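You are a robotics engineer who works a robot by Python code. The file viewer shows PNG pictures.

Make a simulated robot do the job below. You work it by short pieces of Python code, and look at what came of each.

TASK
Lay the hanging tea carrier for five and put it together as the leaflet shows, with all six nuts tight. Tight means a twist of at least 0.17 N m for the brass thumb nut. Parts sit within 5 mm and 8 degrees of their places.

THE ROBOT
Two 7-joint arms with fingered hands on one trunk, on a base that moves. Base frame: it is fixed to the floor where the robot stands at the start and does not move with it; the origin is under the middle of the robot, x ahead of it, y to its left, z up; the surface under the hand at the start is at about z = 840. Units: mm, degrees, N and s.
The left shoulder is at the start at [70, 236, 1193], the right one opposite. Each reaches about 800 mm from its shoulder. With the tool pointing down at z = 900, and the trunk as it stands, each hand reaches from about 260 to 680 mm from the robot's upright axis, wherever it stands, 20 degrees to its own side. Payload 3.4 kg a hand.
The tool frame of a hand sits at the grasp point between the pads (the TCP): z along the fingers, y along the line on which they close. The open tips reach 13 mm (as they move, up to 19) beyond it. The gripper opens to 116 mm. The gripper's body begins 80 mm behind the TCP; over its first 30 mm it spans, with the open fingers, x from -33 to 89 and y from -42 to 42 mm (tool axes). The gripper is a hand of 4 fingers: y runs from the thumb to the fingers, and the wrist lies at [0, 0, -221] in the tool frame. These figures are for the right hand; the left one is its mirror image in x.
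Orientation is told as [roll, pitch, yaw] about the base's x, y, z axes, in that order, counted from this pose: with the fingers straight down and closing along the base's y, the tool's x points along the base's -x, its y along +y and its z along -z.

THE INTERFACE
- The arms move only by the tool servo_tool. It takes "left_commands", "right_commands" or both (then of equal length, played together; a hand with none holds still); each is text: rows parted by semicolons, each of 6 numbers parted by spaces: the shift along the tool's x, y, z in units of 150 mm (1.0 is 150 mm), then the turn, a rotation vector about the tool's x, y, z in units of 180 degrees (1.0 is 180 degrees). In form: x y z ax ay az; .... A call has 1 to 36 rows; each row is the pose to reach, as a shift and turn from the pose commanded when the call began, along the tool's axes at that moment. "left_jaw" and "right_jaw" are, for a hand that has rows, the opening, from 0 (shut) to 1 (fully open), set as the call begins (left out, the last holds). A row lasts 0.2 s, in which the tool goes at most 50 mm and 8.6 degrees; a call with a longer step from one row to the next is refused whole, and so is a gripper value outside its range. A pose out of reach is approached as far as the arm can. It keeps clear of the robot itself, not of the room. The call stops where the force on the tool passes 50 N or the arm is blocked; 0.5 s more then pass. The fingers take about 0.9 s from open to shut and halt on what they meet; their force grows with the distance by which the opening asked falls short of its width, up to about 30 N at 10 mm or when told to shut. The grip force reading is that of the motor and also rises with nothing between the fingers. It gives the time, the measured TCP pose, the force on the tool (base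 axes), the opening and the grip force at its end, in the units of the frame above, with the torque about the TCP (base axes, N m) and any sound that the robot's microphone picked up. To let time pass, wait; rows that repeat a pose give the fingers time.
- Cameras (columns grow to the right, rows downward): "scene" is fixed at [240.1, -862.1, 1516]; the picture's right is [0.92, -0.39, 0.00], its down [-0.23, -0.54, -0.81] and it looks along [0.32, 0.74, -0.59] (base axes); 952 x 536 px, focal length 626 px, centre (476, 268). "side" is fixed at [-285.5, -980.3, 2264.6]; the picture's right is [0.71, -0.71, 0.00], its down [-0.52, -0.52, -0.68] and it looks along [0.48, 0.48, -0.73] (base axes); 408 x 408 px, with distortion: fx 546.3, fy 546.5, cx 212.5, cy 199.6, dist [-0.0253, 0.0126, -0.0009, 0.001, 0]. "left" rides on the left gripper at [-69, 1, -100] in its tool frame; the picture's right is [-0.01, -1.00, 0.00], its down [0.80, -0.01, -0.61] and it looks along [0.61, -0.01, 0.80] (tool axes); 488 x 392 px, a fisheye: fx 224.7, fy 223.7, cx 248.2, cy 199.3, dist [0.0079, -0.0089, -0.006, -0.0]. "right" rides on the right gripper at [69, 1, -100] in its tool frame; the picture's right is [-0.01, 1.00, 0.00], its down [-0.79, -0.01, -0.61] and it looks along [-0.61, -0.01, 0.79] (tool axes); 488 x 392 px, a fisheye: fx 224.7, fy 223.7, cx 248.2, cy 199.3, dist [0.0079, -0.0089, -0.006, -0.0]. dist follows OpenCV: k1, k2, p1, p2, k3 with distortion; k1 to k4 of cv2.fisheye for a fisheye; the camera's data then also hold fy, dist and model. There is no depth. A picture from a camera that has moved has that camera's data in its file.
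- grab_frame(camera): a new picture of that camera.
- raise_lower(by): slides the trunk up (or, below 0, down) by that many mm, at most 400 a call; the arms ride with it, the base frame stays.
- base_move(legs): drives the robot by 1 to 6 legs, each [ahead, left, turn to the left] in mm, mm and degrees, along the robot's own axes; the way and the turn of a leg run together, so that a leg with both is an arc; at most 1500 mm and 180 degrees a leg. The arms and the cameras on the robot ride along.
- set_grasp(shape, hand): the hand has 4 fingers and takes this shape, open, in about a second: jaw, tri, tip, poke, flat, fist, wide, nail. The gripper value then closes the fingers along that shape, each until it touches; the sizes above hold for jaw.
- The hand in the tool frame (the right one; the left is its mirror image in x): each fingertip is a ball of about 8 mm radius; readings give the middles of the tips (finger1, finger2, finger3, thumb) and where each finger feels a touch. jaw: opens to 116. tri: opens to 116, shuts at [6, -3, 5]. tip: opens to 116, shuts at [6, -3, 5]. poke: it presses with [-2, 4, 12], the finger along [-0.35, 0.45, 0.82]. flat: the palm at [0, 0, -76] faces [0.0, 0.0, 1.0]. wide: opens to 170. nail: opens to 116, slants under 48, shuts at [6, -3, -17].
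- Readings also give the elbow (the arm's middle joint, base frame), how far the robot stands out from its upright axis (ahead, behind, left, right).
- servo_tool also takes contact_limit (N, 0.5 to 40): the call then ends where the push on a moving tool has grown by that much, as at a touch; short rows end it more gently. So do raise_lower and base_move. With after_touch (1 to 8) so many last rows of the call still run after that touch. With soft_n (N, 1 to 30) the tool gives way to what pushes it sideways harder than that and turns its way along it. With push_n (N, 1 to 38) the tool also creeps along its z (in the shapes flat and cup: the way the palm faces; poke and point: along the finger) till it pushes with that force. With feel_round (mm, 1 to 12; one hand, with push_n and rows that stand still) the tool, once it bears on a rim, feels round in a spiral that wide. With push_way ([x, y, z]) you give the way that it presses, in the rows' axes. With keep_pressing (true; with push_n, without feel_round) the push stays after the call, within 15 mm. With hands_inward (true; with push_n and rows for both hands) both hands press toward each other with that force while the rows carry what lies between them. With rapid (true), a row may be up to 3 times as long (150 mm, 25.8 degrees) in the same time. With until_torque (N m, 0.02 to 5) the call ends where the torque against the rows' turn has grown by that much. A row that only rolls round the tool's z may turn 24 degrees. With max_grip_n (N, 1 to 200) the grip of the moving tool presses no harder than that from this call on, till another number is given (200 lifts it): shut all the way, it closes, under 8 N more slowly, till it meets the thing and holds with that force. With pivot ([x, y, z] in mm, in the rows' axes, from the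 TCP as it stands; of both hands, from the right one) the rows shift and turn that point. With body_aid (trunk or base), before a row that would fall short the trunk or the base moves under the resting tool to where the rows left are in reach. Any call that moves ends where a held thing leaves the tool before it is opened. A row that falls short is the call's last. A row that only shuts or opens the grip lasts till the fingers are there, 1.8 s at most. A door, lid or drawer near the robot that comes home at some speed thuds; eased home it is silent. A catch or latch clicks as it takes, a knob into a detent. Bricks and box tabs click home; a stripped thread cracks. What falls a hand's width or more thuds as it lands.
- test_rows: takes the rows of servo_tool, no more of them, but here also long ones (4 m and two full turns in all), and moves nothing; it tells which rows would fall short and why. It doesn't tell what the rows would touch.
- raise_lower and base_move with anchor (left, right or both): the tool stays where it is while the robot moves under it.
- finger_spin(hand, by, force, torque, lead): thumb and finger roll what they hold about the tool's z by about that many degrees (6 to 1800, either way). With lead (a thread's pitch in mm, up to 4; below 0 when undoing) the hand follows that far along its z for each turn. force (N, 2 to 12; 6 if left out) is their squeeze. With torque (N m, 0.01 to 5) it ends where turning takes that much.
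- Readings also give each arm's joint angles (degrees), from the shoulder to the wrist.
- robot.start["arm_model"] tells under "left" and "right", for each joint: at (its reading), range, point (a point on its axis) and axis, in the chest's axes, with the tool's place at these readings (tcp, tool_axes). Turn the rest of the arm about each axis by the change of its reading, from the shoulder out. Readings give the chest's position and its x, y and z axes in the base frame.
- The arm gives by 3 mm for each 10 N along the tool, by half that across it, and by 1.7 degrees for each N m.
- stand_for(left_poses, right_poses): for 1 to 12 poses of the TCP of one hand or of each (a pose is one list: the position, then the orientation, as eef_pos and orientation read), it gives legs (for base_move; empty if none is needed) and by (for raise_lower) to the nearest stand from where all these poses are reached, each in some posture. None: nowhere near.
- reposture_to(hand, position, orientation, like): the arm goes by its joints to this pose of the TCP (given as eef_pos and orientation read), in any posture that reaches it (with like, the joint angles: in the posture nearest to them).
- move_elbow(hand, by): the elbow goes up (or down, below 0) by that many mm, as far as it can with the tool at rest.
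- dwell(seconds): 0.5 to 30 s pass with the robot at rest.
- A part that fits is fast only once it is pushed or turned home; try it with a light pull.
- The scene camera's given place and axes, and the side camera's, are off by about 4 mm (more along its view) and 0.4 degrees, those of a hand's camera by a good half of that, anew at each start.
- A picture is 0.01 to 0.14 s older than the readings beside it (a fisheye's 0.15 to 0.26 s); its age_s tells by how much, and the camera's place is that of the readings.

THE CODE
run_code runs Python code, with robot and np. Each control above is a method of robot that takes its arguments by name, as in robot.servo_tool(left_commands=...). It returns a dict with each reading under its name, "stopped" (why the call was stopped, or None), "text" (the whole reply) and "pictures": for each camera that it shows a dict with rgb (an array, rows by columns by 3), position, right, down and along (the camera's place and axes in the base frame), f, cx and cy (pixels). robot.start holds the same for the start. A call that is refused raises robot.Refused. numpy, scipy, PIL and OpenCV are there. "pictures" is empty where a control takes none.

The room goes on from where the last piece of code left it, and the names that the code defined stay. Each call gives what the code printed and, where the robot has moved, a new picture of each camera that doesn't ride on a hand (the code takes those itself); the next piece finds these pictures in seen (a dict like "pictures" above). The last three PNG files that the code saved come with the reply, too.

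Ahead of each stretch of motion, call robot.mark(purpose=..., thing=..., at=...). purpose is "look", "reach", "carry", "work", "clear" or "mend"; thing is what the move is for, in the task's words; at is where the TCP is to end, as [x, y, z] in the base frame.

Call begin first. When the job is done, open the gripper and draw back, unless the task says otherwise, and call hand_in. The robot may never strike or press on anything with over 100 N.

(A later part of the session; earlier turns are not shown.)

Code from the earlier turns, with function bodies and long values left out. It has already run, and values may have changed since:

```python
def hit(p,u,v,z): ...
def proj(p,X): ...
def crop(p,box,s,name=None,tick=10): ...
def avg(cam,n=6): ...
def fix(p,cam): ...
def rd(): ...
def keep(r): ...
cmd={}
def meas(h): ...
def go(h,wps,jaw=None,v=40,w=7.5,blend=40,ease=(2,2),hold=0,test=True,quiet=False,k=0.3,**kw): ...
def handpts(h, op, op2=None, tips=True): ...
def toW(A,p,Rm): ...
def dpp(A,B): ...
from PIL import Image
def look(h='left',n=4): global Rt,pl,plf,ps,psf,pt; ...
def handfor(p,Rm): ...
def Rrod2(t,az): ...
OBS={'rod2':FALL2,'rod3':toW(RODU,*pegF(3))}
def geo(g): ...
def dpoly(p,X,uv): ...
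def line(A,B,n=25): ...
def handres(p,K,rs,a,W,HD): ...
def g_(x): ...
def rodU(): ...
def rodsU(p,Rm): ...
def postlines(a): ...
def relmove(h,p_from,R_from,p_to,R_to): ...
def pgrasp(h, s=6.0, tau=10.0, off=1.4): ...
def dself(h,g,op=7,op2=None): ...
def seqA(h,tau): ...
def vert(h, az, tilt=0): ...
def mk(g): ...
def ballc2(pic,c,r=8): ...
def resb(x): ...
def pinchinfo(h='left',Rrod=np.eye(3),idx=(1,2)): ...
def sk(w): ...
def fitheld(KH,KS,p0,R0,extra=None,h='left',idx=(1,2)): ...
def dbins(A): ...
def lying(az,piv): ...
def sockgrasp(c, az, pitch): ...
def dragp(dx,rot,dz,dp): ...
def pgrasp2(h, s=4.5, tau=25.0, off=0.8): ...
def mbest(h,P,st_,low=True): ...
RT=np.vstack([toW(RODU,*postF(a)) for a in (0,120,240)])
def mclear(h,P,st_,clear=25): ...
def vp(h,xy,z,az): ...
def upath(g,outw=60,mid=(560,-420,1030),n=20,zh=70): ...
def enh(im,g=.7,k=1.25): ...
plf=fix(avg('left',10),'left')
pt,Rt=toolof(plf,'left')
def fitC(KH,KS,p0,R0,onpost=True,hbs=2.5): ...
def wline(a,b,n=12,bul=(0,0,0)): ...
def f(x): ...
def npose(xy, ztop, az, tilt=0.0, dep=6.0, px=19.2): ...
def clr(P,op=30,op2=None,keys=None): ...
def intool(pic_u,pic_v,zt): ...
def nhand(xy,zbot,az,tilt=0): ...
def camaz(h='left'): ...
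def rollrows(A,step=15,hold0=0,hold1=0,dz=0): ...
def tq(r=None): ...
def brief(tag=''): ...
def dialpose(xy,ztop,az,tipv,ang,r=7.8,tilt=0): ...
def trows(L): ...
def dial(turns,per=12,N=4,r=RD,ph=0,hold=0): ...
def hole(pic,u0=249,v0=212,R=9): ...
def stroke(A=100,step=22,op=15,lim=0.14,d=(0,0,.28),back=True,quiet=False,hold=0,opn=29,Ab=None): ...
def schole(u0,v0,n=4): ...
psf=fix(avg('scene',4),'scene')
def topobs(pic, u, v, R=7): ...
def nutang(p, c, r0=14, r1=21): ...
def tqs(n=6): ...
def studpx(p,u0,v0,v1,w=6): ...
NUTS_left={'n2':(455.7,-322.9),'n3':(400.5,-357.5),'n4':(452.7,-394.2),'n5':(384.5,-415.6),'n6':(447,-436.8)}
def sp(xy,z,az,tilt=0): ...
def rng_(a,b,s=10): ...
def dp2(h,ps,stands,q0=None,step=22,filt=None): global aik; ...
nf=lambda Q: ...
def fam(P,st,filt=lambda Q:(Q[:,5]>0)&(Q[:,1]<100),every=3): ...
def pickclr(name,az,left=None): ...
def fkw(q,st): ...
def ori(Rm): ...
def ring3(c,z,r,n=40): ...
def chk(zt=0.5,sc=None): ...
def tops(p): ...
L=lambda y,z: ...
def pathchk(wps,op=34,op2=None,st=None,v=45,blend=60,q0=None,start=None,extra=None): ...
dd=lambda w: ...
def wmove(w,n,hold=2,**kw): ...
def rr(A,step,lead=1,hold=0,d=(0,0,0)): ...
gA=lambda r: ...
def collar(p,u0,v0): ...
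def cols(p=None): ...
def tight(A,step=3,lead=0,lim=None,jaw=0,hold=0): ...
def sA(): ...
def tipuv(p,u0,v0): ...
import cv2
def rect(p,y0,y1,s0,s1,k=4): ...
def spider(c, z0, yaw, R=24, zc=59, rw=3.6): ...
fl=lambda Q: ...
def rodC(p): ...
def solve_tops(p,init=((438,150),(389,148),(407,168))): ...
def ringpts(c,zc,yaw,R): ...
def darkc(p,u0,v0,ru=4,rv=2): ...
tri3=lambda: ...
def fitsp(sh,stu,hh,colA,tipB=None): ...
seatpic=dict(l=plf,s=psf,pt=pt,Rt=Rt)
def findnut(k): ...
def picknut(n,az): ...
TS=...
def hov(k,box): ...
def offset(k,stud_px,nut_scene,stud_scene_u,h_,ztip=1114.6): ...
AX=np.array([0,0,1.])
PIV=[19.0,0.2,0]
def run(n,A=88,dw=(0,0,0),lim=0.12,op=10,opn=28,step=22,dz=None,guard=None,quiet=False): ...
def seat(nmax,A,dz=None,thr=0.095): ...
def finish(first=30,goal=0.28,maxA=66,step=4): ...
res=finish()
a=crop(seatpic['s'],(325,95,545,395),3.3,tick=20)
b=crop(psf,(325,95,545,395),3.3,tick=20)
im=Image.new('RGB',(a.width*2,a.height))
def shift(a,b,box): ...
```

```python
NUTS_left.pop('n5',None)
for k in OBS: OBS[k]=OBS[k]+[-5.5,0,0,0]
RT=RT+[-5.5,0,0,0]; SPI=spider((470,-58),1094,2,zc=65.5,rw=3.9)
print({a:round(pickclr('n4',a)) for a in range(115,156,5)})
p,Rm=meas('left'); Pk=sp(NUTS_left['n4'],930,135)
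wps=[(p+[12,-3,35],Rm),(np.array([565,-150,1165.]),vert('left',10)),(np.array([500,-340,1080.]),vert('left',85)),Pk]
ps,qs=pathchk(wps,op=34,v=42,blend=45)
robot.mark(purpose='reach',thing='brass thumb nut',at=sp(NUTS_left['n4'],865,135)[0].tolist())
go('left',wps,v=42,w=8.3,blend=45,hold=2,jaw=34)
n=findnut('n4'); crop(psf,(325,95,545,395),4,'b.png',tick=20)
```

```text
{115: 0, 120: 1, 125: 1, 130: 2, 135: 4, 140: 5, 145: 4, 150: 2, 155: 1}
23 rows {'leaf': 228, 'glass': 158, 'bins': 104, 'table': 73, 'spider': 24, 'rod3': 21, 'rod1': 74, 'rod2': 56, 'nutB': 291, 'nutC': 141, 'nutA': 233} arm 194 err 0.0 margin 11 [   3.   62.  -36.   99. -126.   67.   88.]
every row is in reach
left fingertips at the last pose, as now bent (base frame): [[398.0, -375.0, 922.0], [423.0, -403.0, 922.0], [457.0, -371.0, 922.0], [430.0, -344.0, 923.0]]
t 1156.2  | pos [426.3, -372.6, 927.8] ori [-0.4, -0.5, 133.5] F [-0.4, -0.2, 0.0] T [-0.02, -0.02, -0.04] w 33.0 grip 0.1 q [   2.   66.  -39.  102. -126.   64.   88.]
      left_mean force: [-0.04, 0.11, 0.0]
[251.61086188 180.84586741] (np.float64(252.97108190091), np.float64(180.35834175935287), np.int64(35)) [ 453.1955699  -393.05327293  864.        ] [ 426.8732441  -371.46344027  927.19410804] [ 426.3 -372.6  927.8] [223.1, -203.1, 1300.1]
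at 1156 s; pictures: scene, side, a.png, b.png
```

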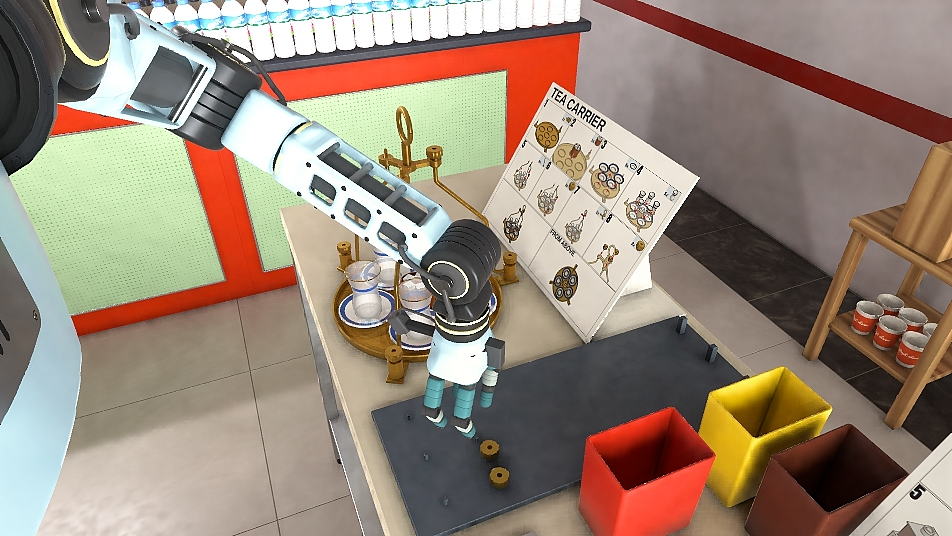

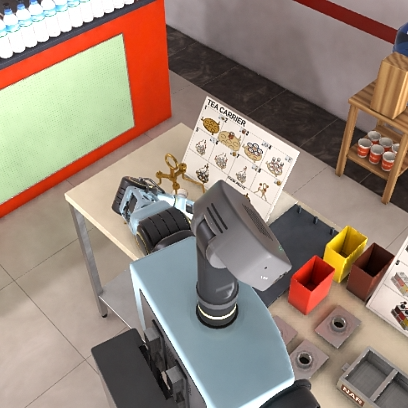

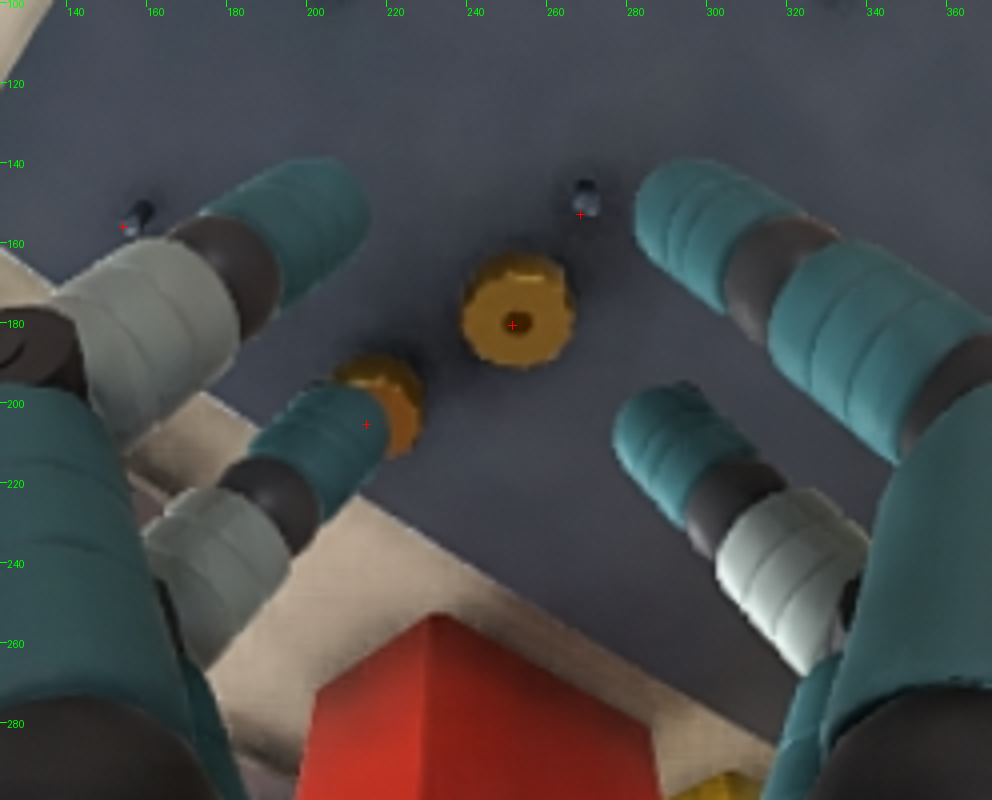

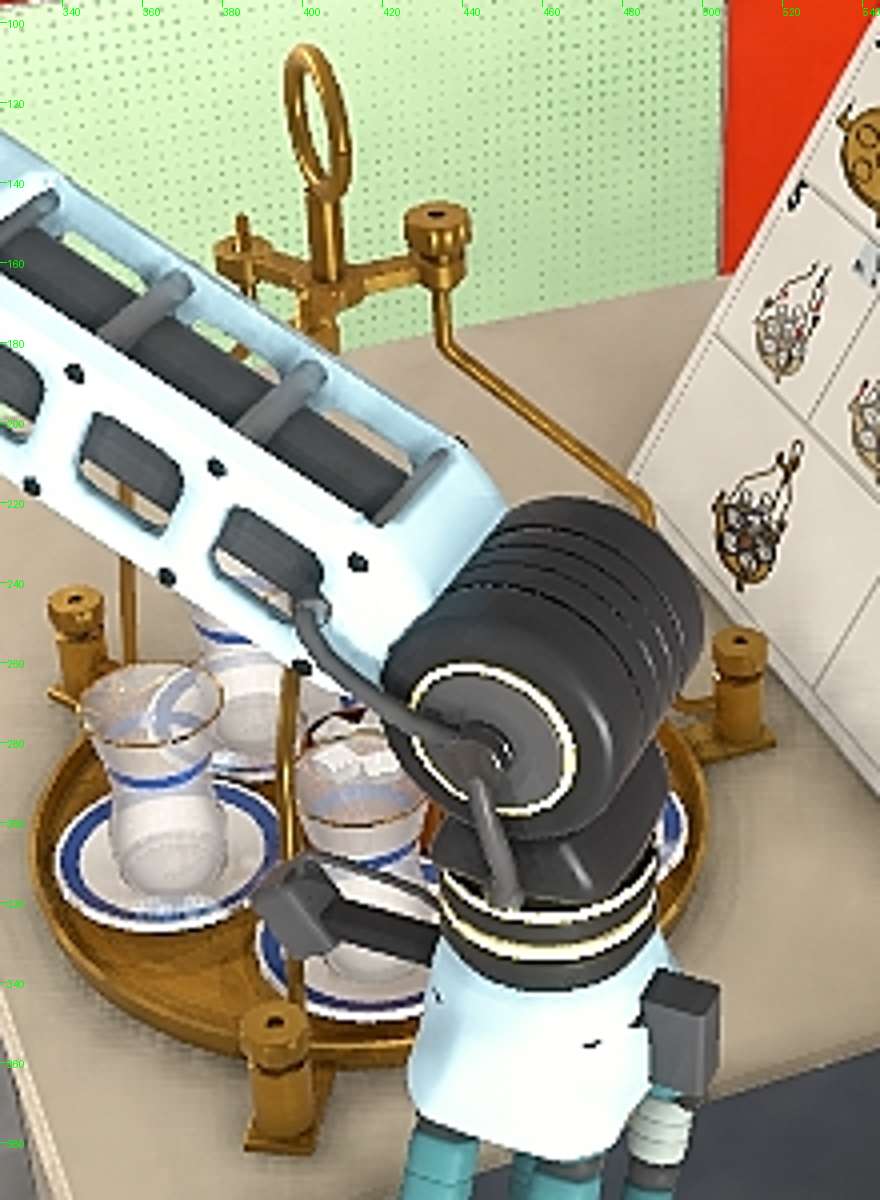

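```python
cmd.clear(); print(rd()['robot x, y, heading'],rd()['chest position'])
off=meas('left')[0]-pt; P=sp(n[:2]+0.5*off[:2],895,140)
def picknut(n,az,via=None):
    off=meas('left')[0]-pt
    P=sp(n[:2]+0.5*off[:2],866.3,az); P=(P[0]-P[1]@[0.3,0,0],P[1])
    go('left',([(P[0]+[0,0,via],P[1])] if via else [])+[P],v=20,blend=15,ease=(1,3),hold=3)
    look('left',2); h_=hole(plf,249,213,10); z=0.5*(pt[2]+meas('left')[0][2]); t_=intool(h_[0],h_[1],z-864.3); print(h_,t_,pt)
    crop(plf,(174,140,324,270),6,'b.png',tick=20)
    d=np.array([t_[0]-18.2,t_[1]-0.2,np.clip(z-865.0,-1,1.8)])
    if np.abs(d[:2]).max()>3.5: print('off',d); return False
    r=keep(robot.servo_tool(left_commands='; '.join(['%.5f %.5f %.5f 0 0 0'%tuple(d/150)]*3),left_jaw=10/116,max_grip_n=200)); brief('grip'); cmd.clear(); return True
# carrier pose from the scene picture
ps2=psf
def lowholes(p): return np.array([darkc(p,*a,3,2) for a in ((509.3,254.6),(343.2,244),(393,350.2))])
l0=np.array([darkc(seatpic['s'],*a,3,2) for a in ((513.2,254.4),(347.2,243.3),(396.5,349.3))]); l1=lowholes(psf)
W0=np.array([hit(psf,*a,892.4) for a in l0]); W1=np.array([hit(psf,*a,892.4) for a in l1]); print((W1-W0).round(1),W0.round(1))
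print(tipuv(psf,385,151),darkc(psf,433.5,147.7))
picknut(n,140,via=28)
```

```text
[7.5, -641.8, -15.3] [5.5, -640.7, 1429.3]
[[-6.   2.3  0. ]
 [-6.8  0.5  0. ]
 [-4.8  0.5  0. ]] [[ 648.3  -57.5  892.4]
 [ 390.3   91.5  892.4]
 [ 391.  -206.3  892.4]]
(385.47, np.float64(151.12)) (np.float64(433.46992976294996), np.float64(148.06409130816505))
t 1158.0  | pos [438.9, -381.7, 865.1] ori [0.4, -0.1, 140.0] F [-0.3, 0.2, -0.7] T [0.02, 0.02, 0.02] w 33.0 grip 0.0 q [   6.   53.  -42.   86. -130.   60.   88.]
      left_mean force: [0.09, -0.19, -0.13]
(np.float64(246.66954910438542), np.float64(213.50586781964176), np.int64(65)) [17.6831452   1.50153405  0.81642415] [ 440.144596   -380.60330615  865.1328483 ]
grip t 1159.2 az 140.0 z 865.9 F [0.1, -0.2, -0.34] tq 0.002 w 16.3 N 19.5  []
at 1160 s; pictures: scene, side, b.png
```

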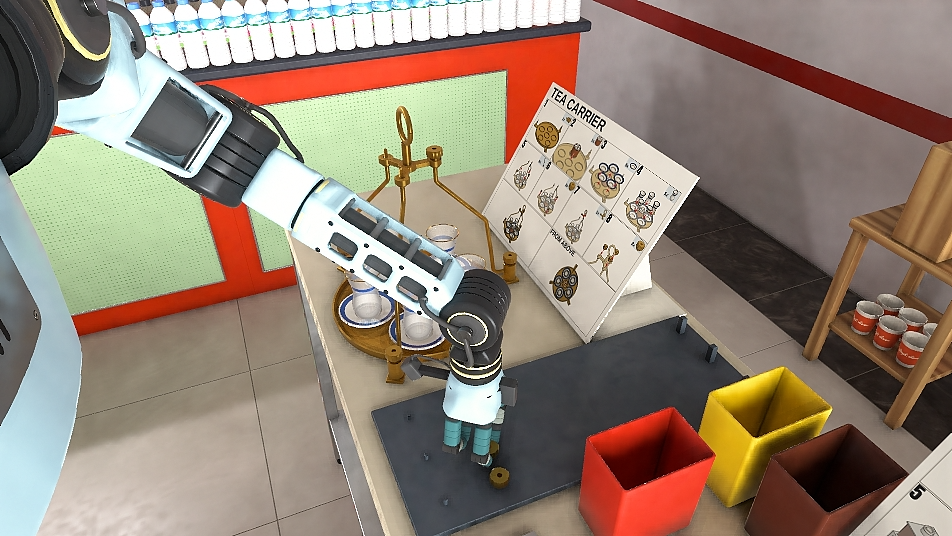

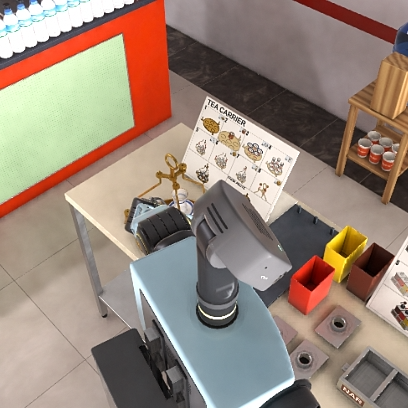

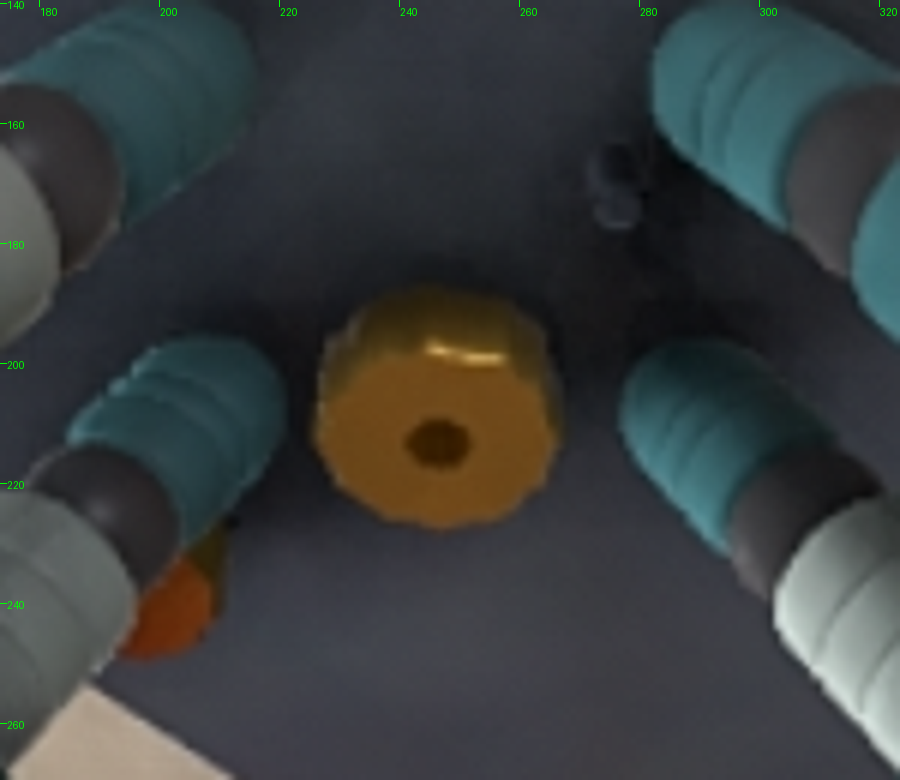

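```python
p_=fix(avg('scene',3),'scene'); crop(p_,(370,100,450,195),10,'b.png')
uB=studpx(p_,385,150,153,4); uA=darkc(p_,433.5,147.7); print(uA,uB,studpx(seatpic['s'],388,150,153,4))
def bossu(p,u0,v0):
    a=p['rgb'].astype(float); w=a[v0:v0+2,u0-12:u0+13]; m=np.clip((w[...,0]-w[...,1])+17,0,30)/30; return round(float((m.sum(0)*np.arange(u0-12,u0+13)).sum()/m.sum()),2)
uC=bossu(p_,402,180); uC0=bossu(seatpic['s'],407,180); print(uC,uC0)
# shifts in u of the three bosses since the spider was seated -> shift along the picture and twist
def Ju(P): return np.array([proj(p_,np.array([P+e]))[0,0]-proj(p_,np.array([P]))[0,0] for e in np.eye(3)])
du=[uA[0]-437.55,uB-studpx(seatpic['s'],388,150,153,4),uC-uC0]; A_=[];b_=[]
for k,d_ in zip('ABC',du):
    j=Ju(np.r_[TS[k],1108]); r_=TS[k]-[475.5,-58]; A_.append([j[0],j[1],(j[:2]@[-r_[1],r_[0]])*np.pi/180]); b_.append(d_)
A_.append([0,.3,0]); b_.append(.3*1.1); x=np.linalg.lstsq(np.array(A_),np.array(b_),rcond=None)[0]; print(du,x)
SCn=np.array([475.5,-58])+x[:2]; SY=4.3+x[2]
TS={k:SCn+41.8*np.array([np.cos(np.radians(a+SY)),np.sin(np.radians(a+SY))]) for k,a in (('A',0),('B',120),('C',240))}
SPI=np.vstack([spider(SCn,1094,SY,zc=65.5,rw=3.9),[[*TS['A'],1110,12.5]]])
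for a in range(70,200,10): print(a,[round(dpp(toW(handpts('left',*o),*sp(TS['B'],1116.5,a)),SPI[SPI[:,2]>1102])) for o in ((28,28),(2,23))],end='; ')
p,Rm=meas('left'); Ph=sp(TS['B'],1139,160)
wps=[(p+[0,0,60],Rm),(np.array([385,-270,1100.]),vert('left',150)),(np.array([375,-90,1175.]),vert('left',160)),(Ph[0]+[-12,4,25],Ph[1]),Ph]
print(); ps,qs=pathchk(wps,op=2,op2=23,v=42,blend=45)
```

```text
(np.float64(433.4678945434503), np.float64(148.0569538857248)) 385.05 388.59
401.9 408.13
[np.float64(-4.082105456549698), -3.5399999999999636, -6.230000000000018] [-6.6420515   1.17130659 -2.80442659]
70 [-2, -2]; 80 [2, 2]; 90 [6, 6]; 100 [10, 10]; 110 [14, 14]; 120 [18, 18]; 130 [19, 19]; 140 [19, 19]; 150 [18, 18]; 160 [16, 16]; 170 [12, 12]; 180 [6, 6]; 190 [0, 0]; 
16 rows {'leaf': 220, 'glass': 146, 'bins': 88, 'table': 22, 'spider': 16, 'rod3': 66, 'rod1': 19, 'rod2': 52, 'nutB': 249, 'nutC': 128, 'nutA': 299} arm 198 err 0.0 margin 6 [ 25. 106. -63.  66. -59.  64.  42.]
every row is in reach
left fingertips at the last pose, as now bent (base frame): [[408.0, -12.0, 1140.0], [440.0, -36.0, 1135.0], [451.0, -5.0, 1135.0], [412.0, -1.0, 1138.0]]
at 1160 s; pictures: scene, side, b.png
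```

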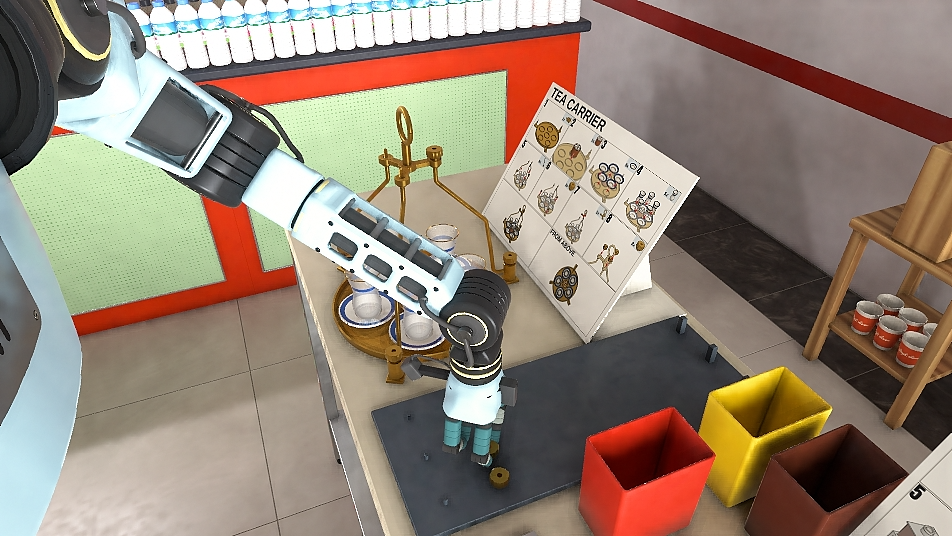

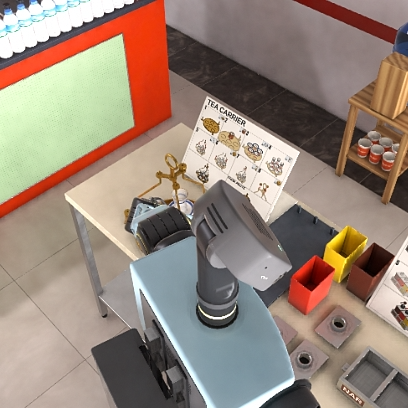

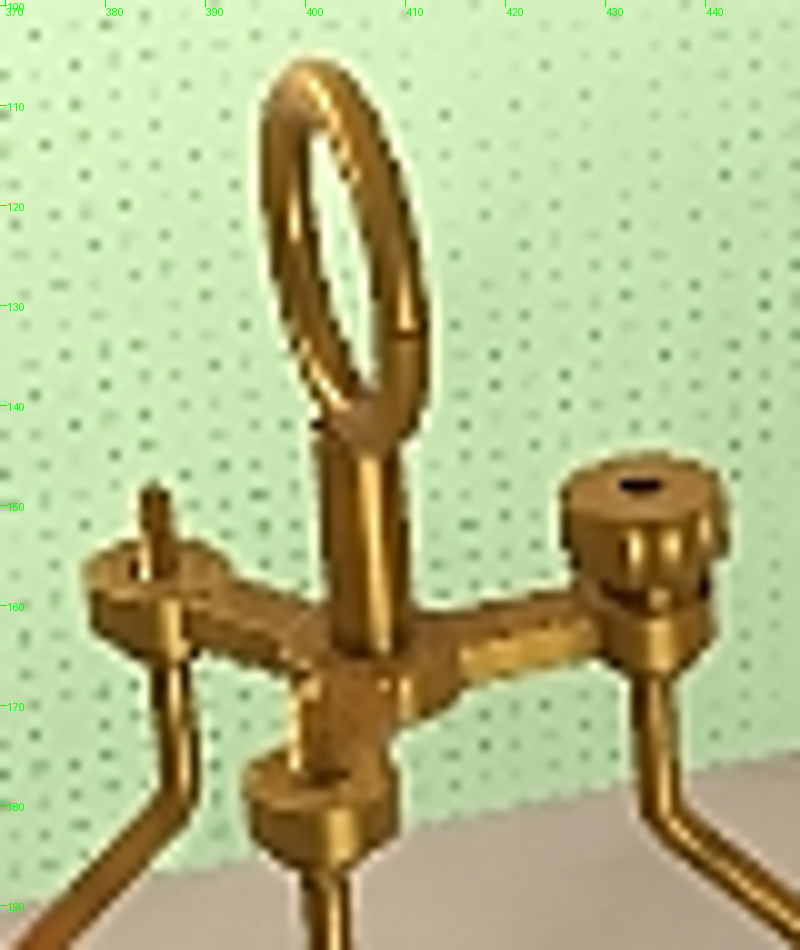

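```python
robot.mark(purpose='carry',thing='brass thumb nut',at=sp(TS['B'],1123,160)[0].tolist())
go('left',wps,v=42,blend=45,ease=(3,3),hold=3)
h_=hov('B',(360,118,410,175))
```

```text
t 1164.4  | pos [427.8, -15.2, 1139.5] ori [0.0, 0.4, 159.8] F [0.2, 0.0, -0.7] T [0.0, 0.0, -0.02] w 16.0 grip 18.0 q [ 18. 108. -61.  68. -53.  61.  40.]
      left_mean force: [0.25, 0.07, -0.47] / left_touch: [-, [18.6, 11.0, 3.8], [19.0, -12.4, 4.3], -]
(np.float64(249.82073315659568), np.float64(214.30331840204772), np.int64(69)) [18.01828941 -0.3375474   0.5       ] [ 426.5645793   -14.081394   1139.05911377] [ 427.8  -15.2 1139.5] [194.7, -172.4, 1493.8]
at 1164 s; pictures: scene, side, a.png
```

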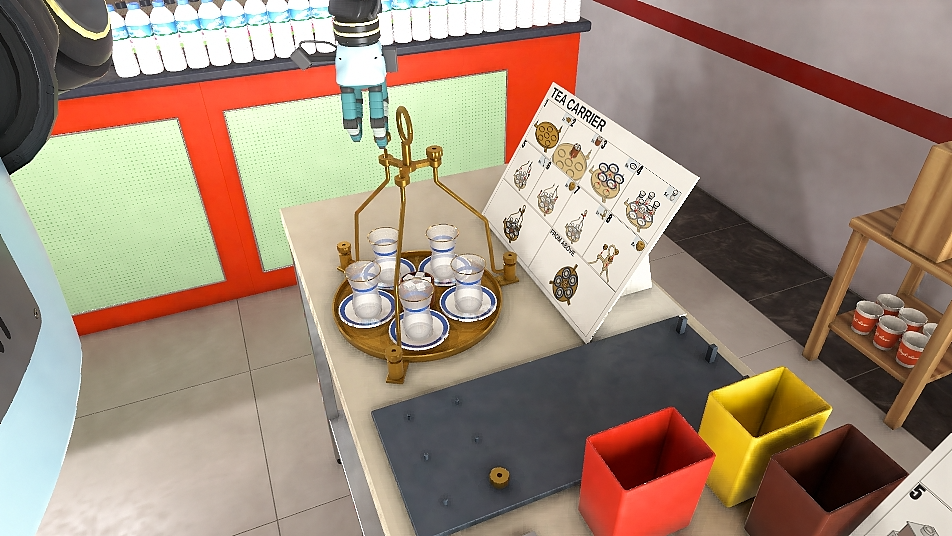

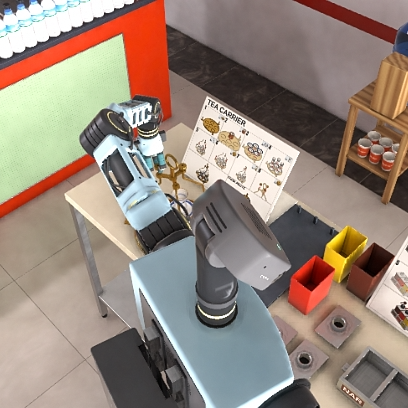

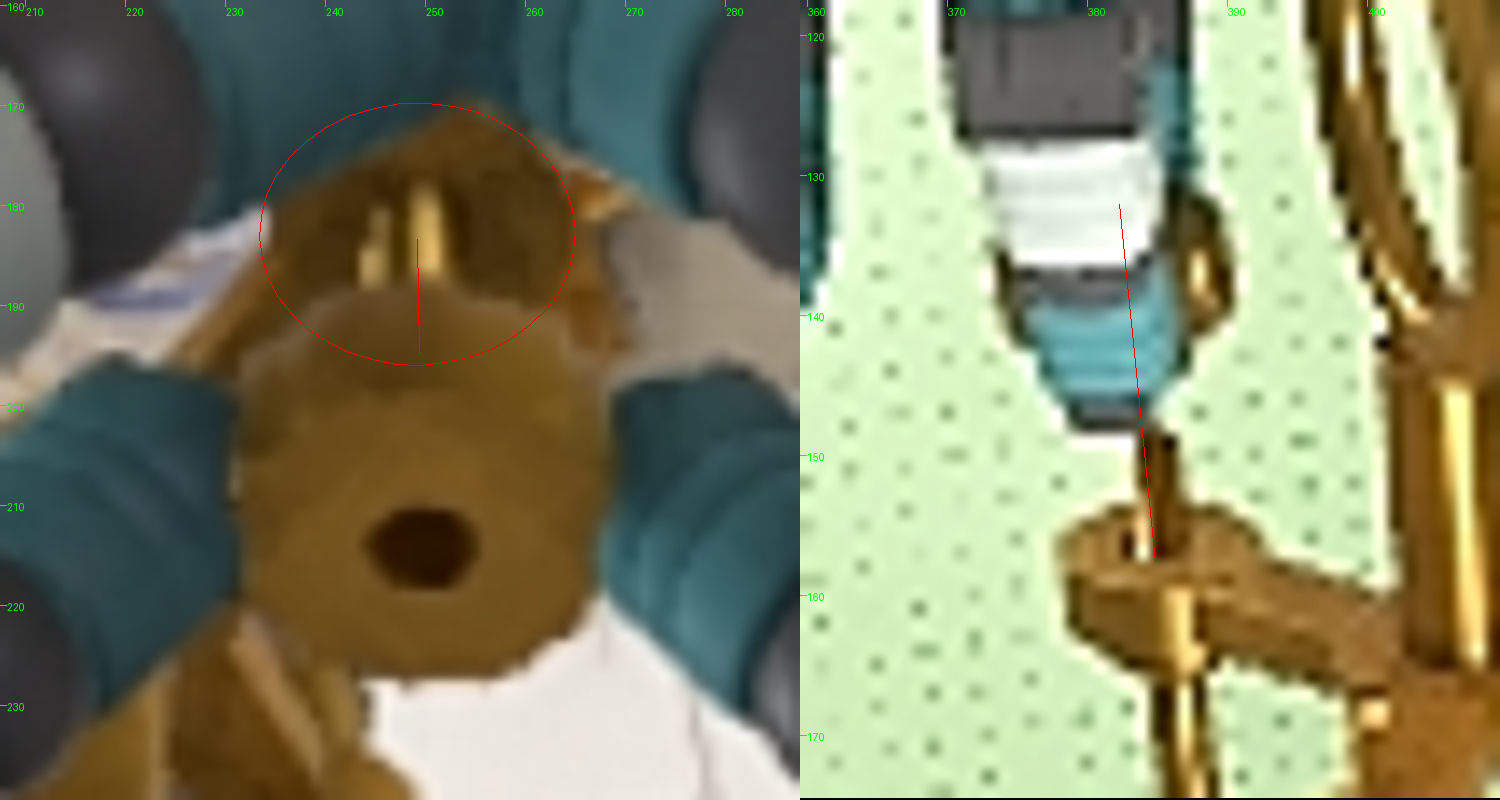

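```python
d=offset('B',(247.7,181.5),(381.7-0.056*6,0),385.05+0.056*3,h_,ztip=1100.5)
wmove([d[0],d[1],-5],3,hold=3)
h_=hov('B',(360,118,410,175))
```

```text
hand cam: stud - nut in tool [ 2.4  1.1 38.8]
world [ 2.24 -2.  ] res [-0.   0.4 -0.2]
move t 1165.7 az 159.8 z 1134.5 F [-0.12, 0.29, -0.9] tq 0.006 w 16.0 N 17.6  []
(np.float64(249.78018397853583), np.float64(214.2953238788808), np.int64(68)) [18.01216422 -0.31381797  0.5       ] [ 428.79131687  -14.15498949 1133.63632754] [ 428.6  -16.1 1134.5] [199.2, -168.7, 1488.8]
at 1166 s; pictures: scene, side, a.png
```

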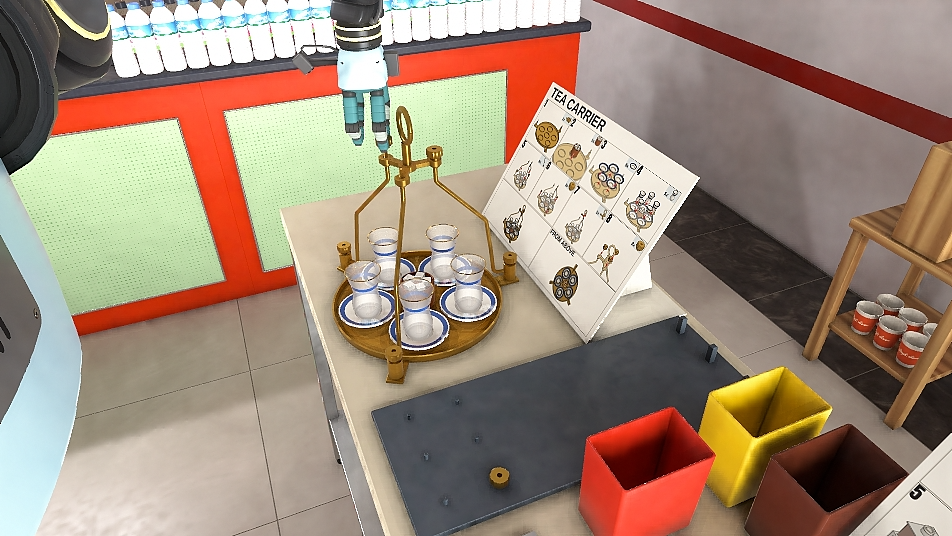

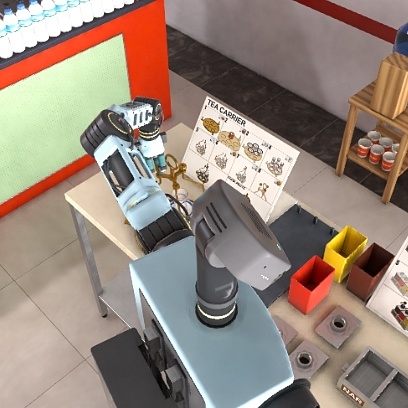

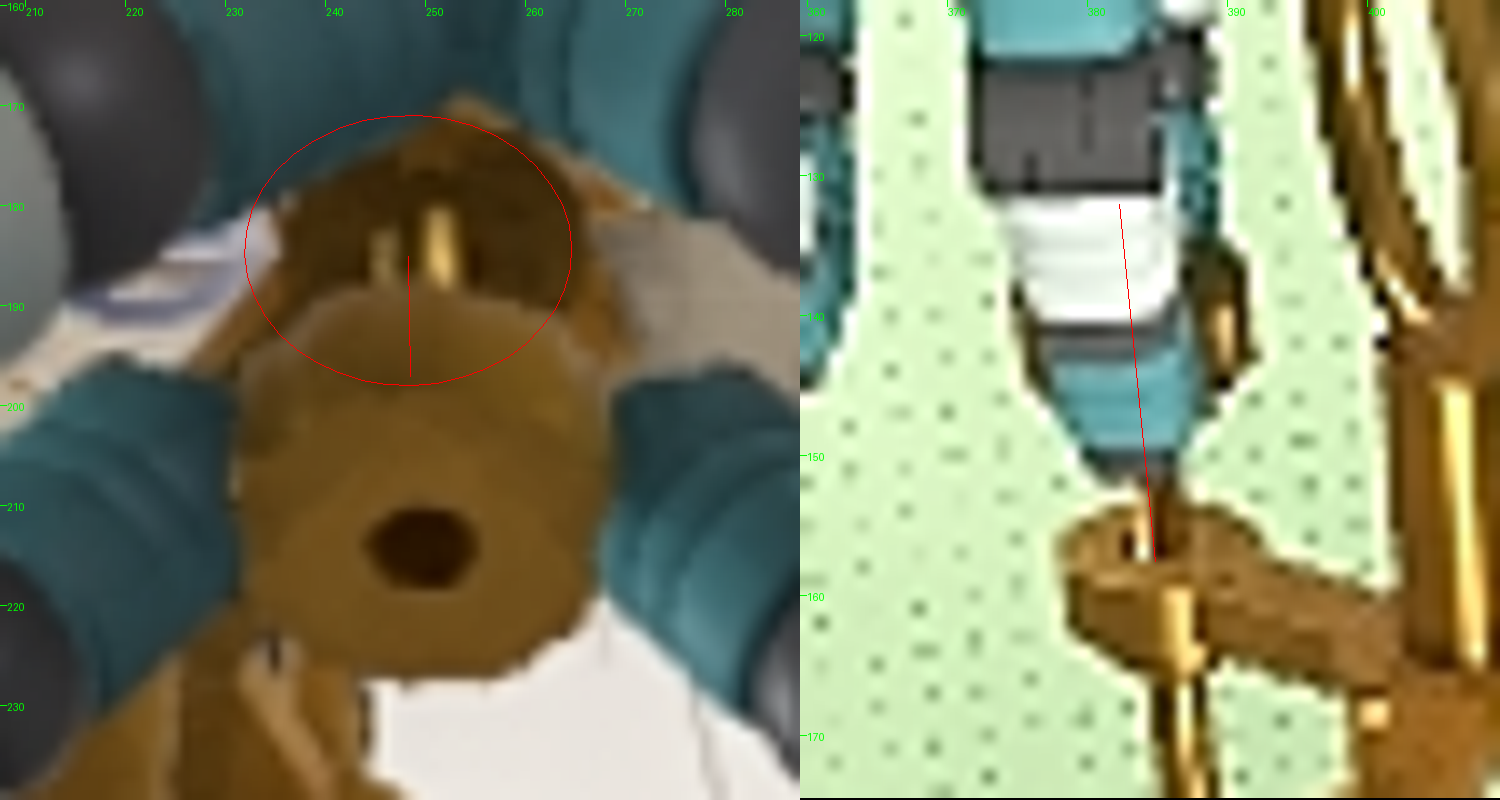

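```python
r=wmove([0.7,-0.35,-2],1,hold=0,contact_limit=3)
r=wmove([0,0,-9.8],5,hold=2,contact_limit=3)
h_=hov('B',(360,118,410,175))
```

```text
move t 1166.4 az 159.8 z 1132.1 F [0.4, -1.0, -0.5] tq 0.025 w 16.0 N 17.8  []
move t 1167.9 az 159.8 z 1124.8 F [-0.31, 0.1, -1.08] tq -0.02 w 16.0 N 17.7  []
(np.float64(249.9092459264873), np.float64(213.971864342554), np.int64(69)) [17.76002859 -0.38558317  0.5       ] [ 430.65548464  -14.66863504 1123.27328539] [ 430.1  -15.4 1124.8] [202.1, -168.4, 1481.5]
at 1168 s; pictures: scene, side, a.png
```

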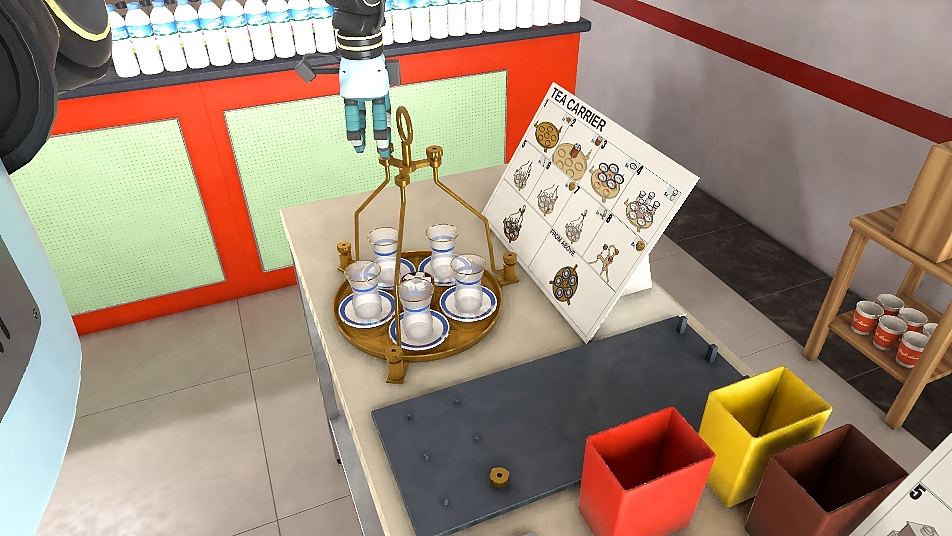

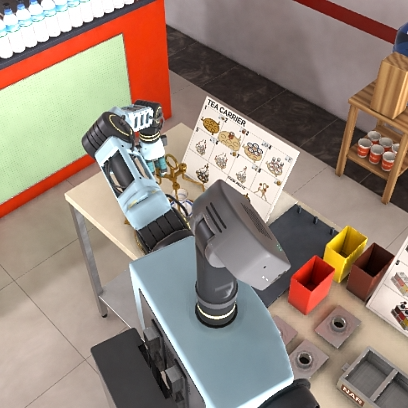

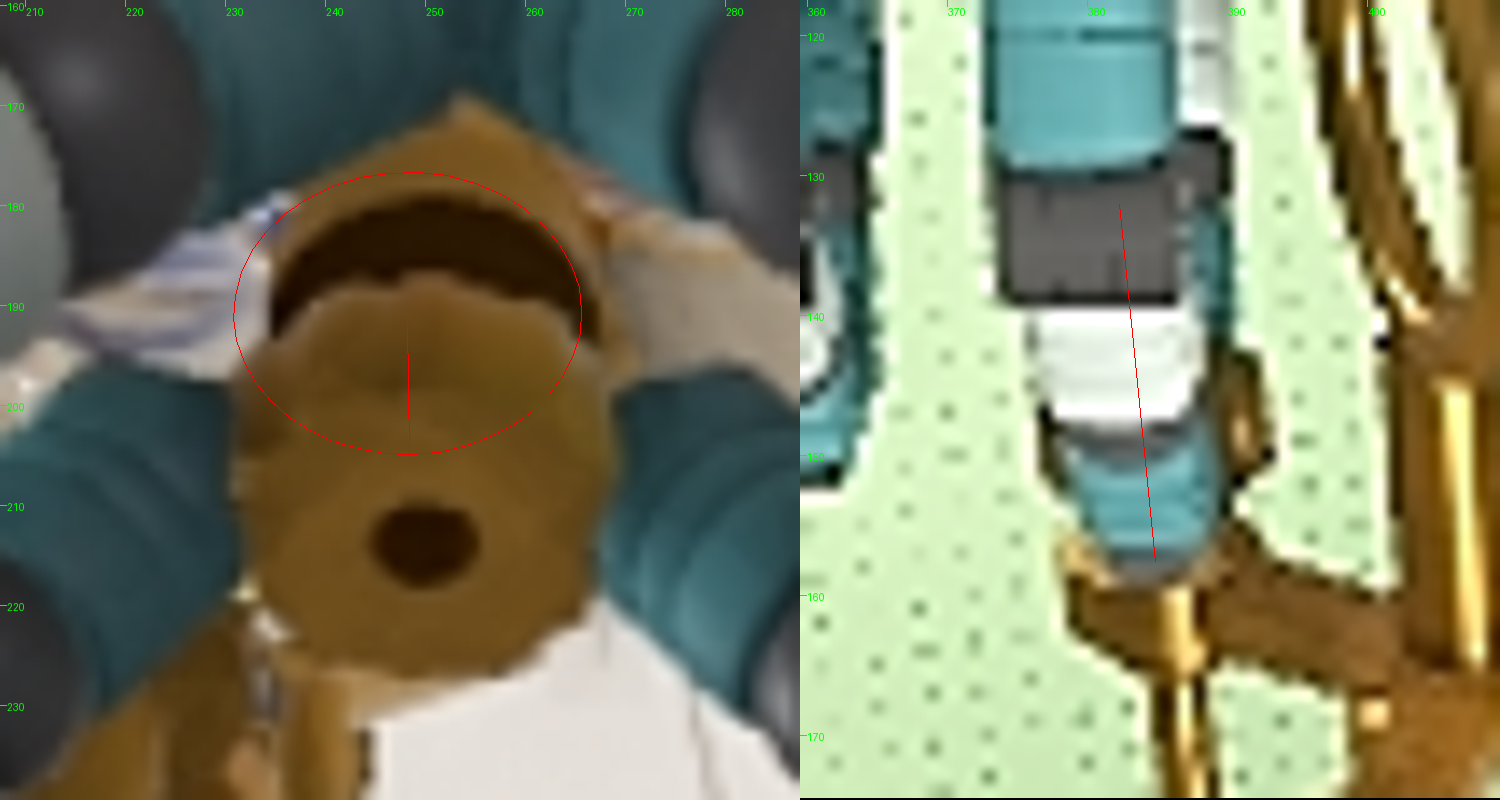

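```python
PIV=[18.1,-0.3,0]
robot.mark(purpose='work',thing='brass thumb nut on top, left stud',at=sp(TS['B'],1117,135)[0].tolist())
r=keep(robot.servo_tool(left_commands=rr(66,14,lead=0,d=AX*1.4,hold=1),pivot=PIV,until_torque=0.14,rapid=True)); brief('turn'); cmd.clear(); print(r.get('left_touch'))
if not r['stopped']:
    r=keep(robot.servo_tool(left_commands=rr(-83,20,lead=1,hold=2,d=AX*.1),pivot=PIV,left_jaw=28/116,rapid=True)); brief('back'); print(r.get('left_touch'))
chk(zt=0.5,sc=(355,100,430,195))
```

```text
turn t 1169.6 az 94.0 z 1120.7 F [-0.5, 3.0, 1.8] tq -0.006 w 16.0 N 17.8  []
[None, [18.2, 11.3, 4.4], [18.9, -11.6, 4.6], None]
back t 1171.5 az 176.9 z 1122.3 F [-0.03, -0.08, -0.08] tq 0.021 w 28.1 N 0.0  []
None
pt [ 429.6  -20.4 1121.2] hole [250.1 214.8  70. ] [18.37 -0.53  0.5 ] tops [434.38, 382.8, 404.36] elbow [198.9, -169.8, 1484.5] [18.2, 105.8, -61.7, 67.7, -55.4, 59.1, 59.0]
at 1172 s; pictures: scene, side, a.png
```

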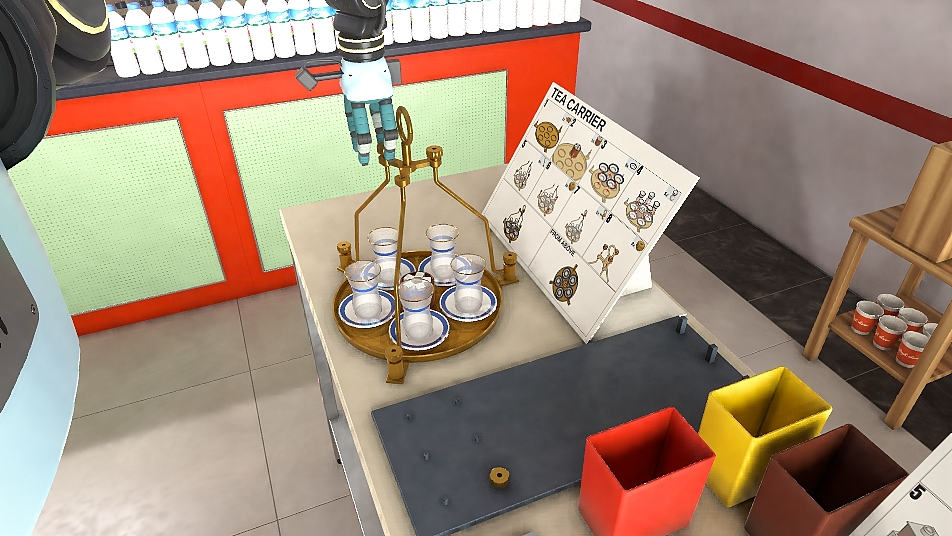

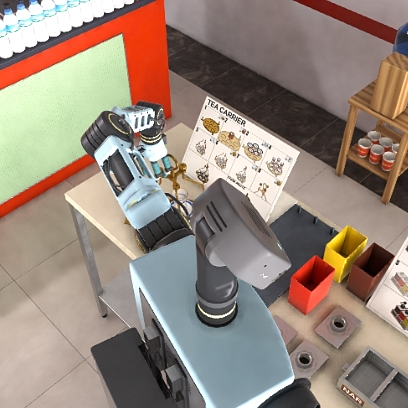

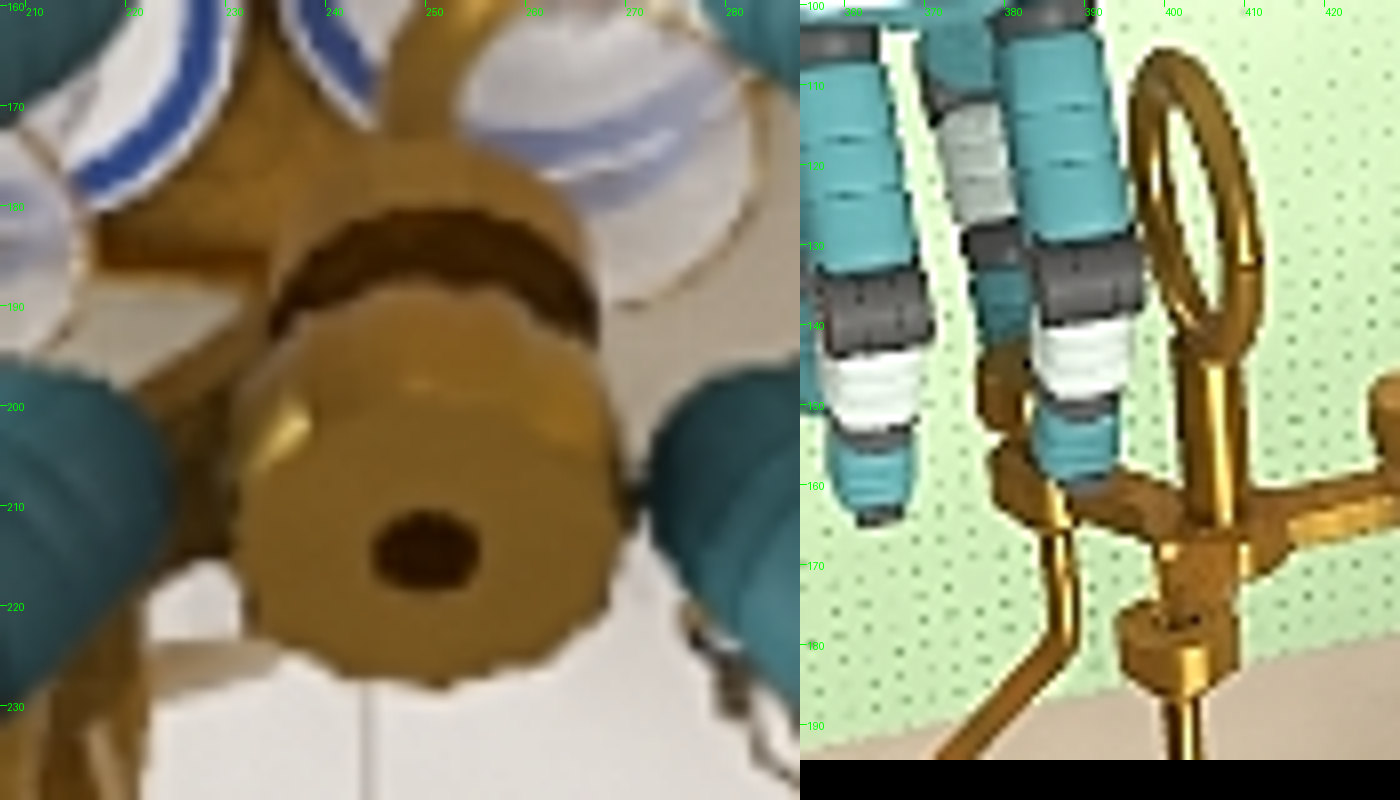

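```python
PIV=[18.3,0.1,0]
run(9,A=84,dw=(0,0.7,0))
chk(zt=0.5,sc=(355,100,430,195))
```

```text
t 1173.5 az 93 z 1121.3 F [0.1, -1.2, 0.2] tq 0.049 N 12.8 
t 1177.3 az 93 z 1121.3 F [-1.6, 0.7, -1.8] tq -0.051 N 17.8 
t 1181.8 az 93 z 1119.8 F [-1.8, -0.1, -2.2] tq 0.033 N 19.1 
t 1186.1 az 93 z 1120.8 F [-0.6, 2.8, -0.5] tq 0.019 N 14.9 
t 1189.9 az 93 z 1120.3 F [0.3, -0.7, 0.1] tq 0.055 N 14.5 
t 1193.9 az 93 z 1119.9 F [-0.4, 0.0, -1.6] tq 0.007 N 18.0 
t 1197.7 az 93 z 1119.4 F [-1.7, -0.5, -2.5] tq -0.009 N 19.6 
t 1201.9 az 93 z 1118.4 F [-2.9, 0.1, -2.5] tq 0.013 N 13.0 
t 1205.8 az 93 z 1119.8 F [-2.2, 1.6, -2.2] tq 0.009 N 14.9 
pt [ 430.   -20.5 1118.4] hole [252.1 215.9  69. ] [19.23 -1.7   0.5 ] tops [434.27, 384.22, 404.26] elbow [196.2, -169.1, 1481.4] [19.7, 105.2, -62.7, 67.6, -56.5, 58.9, 59.9]
at 1208 s; pictures: scene, side, a.png
```

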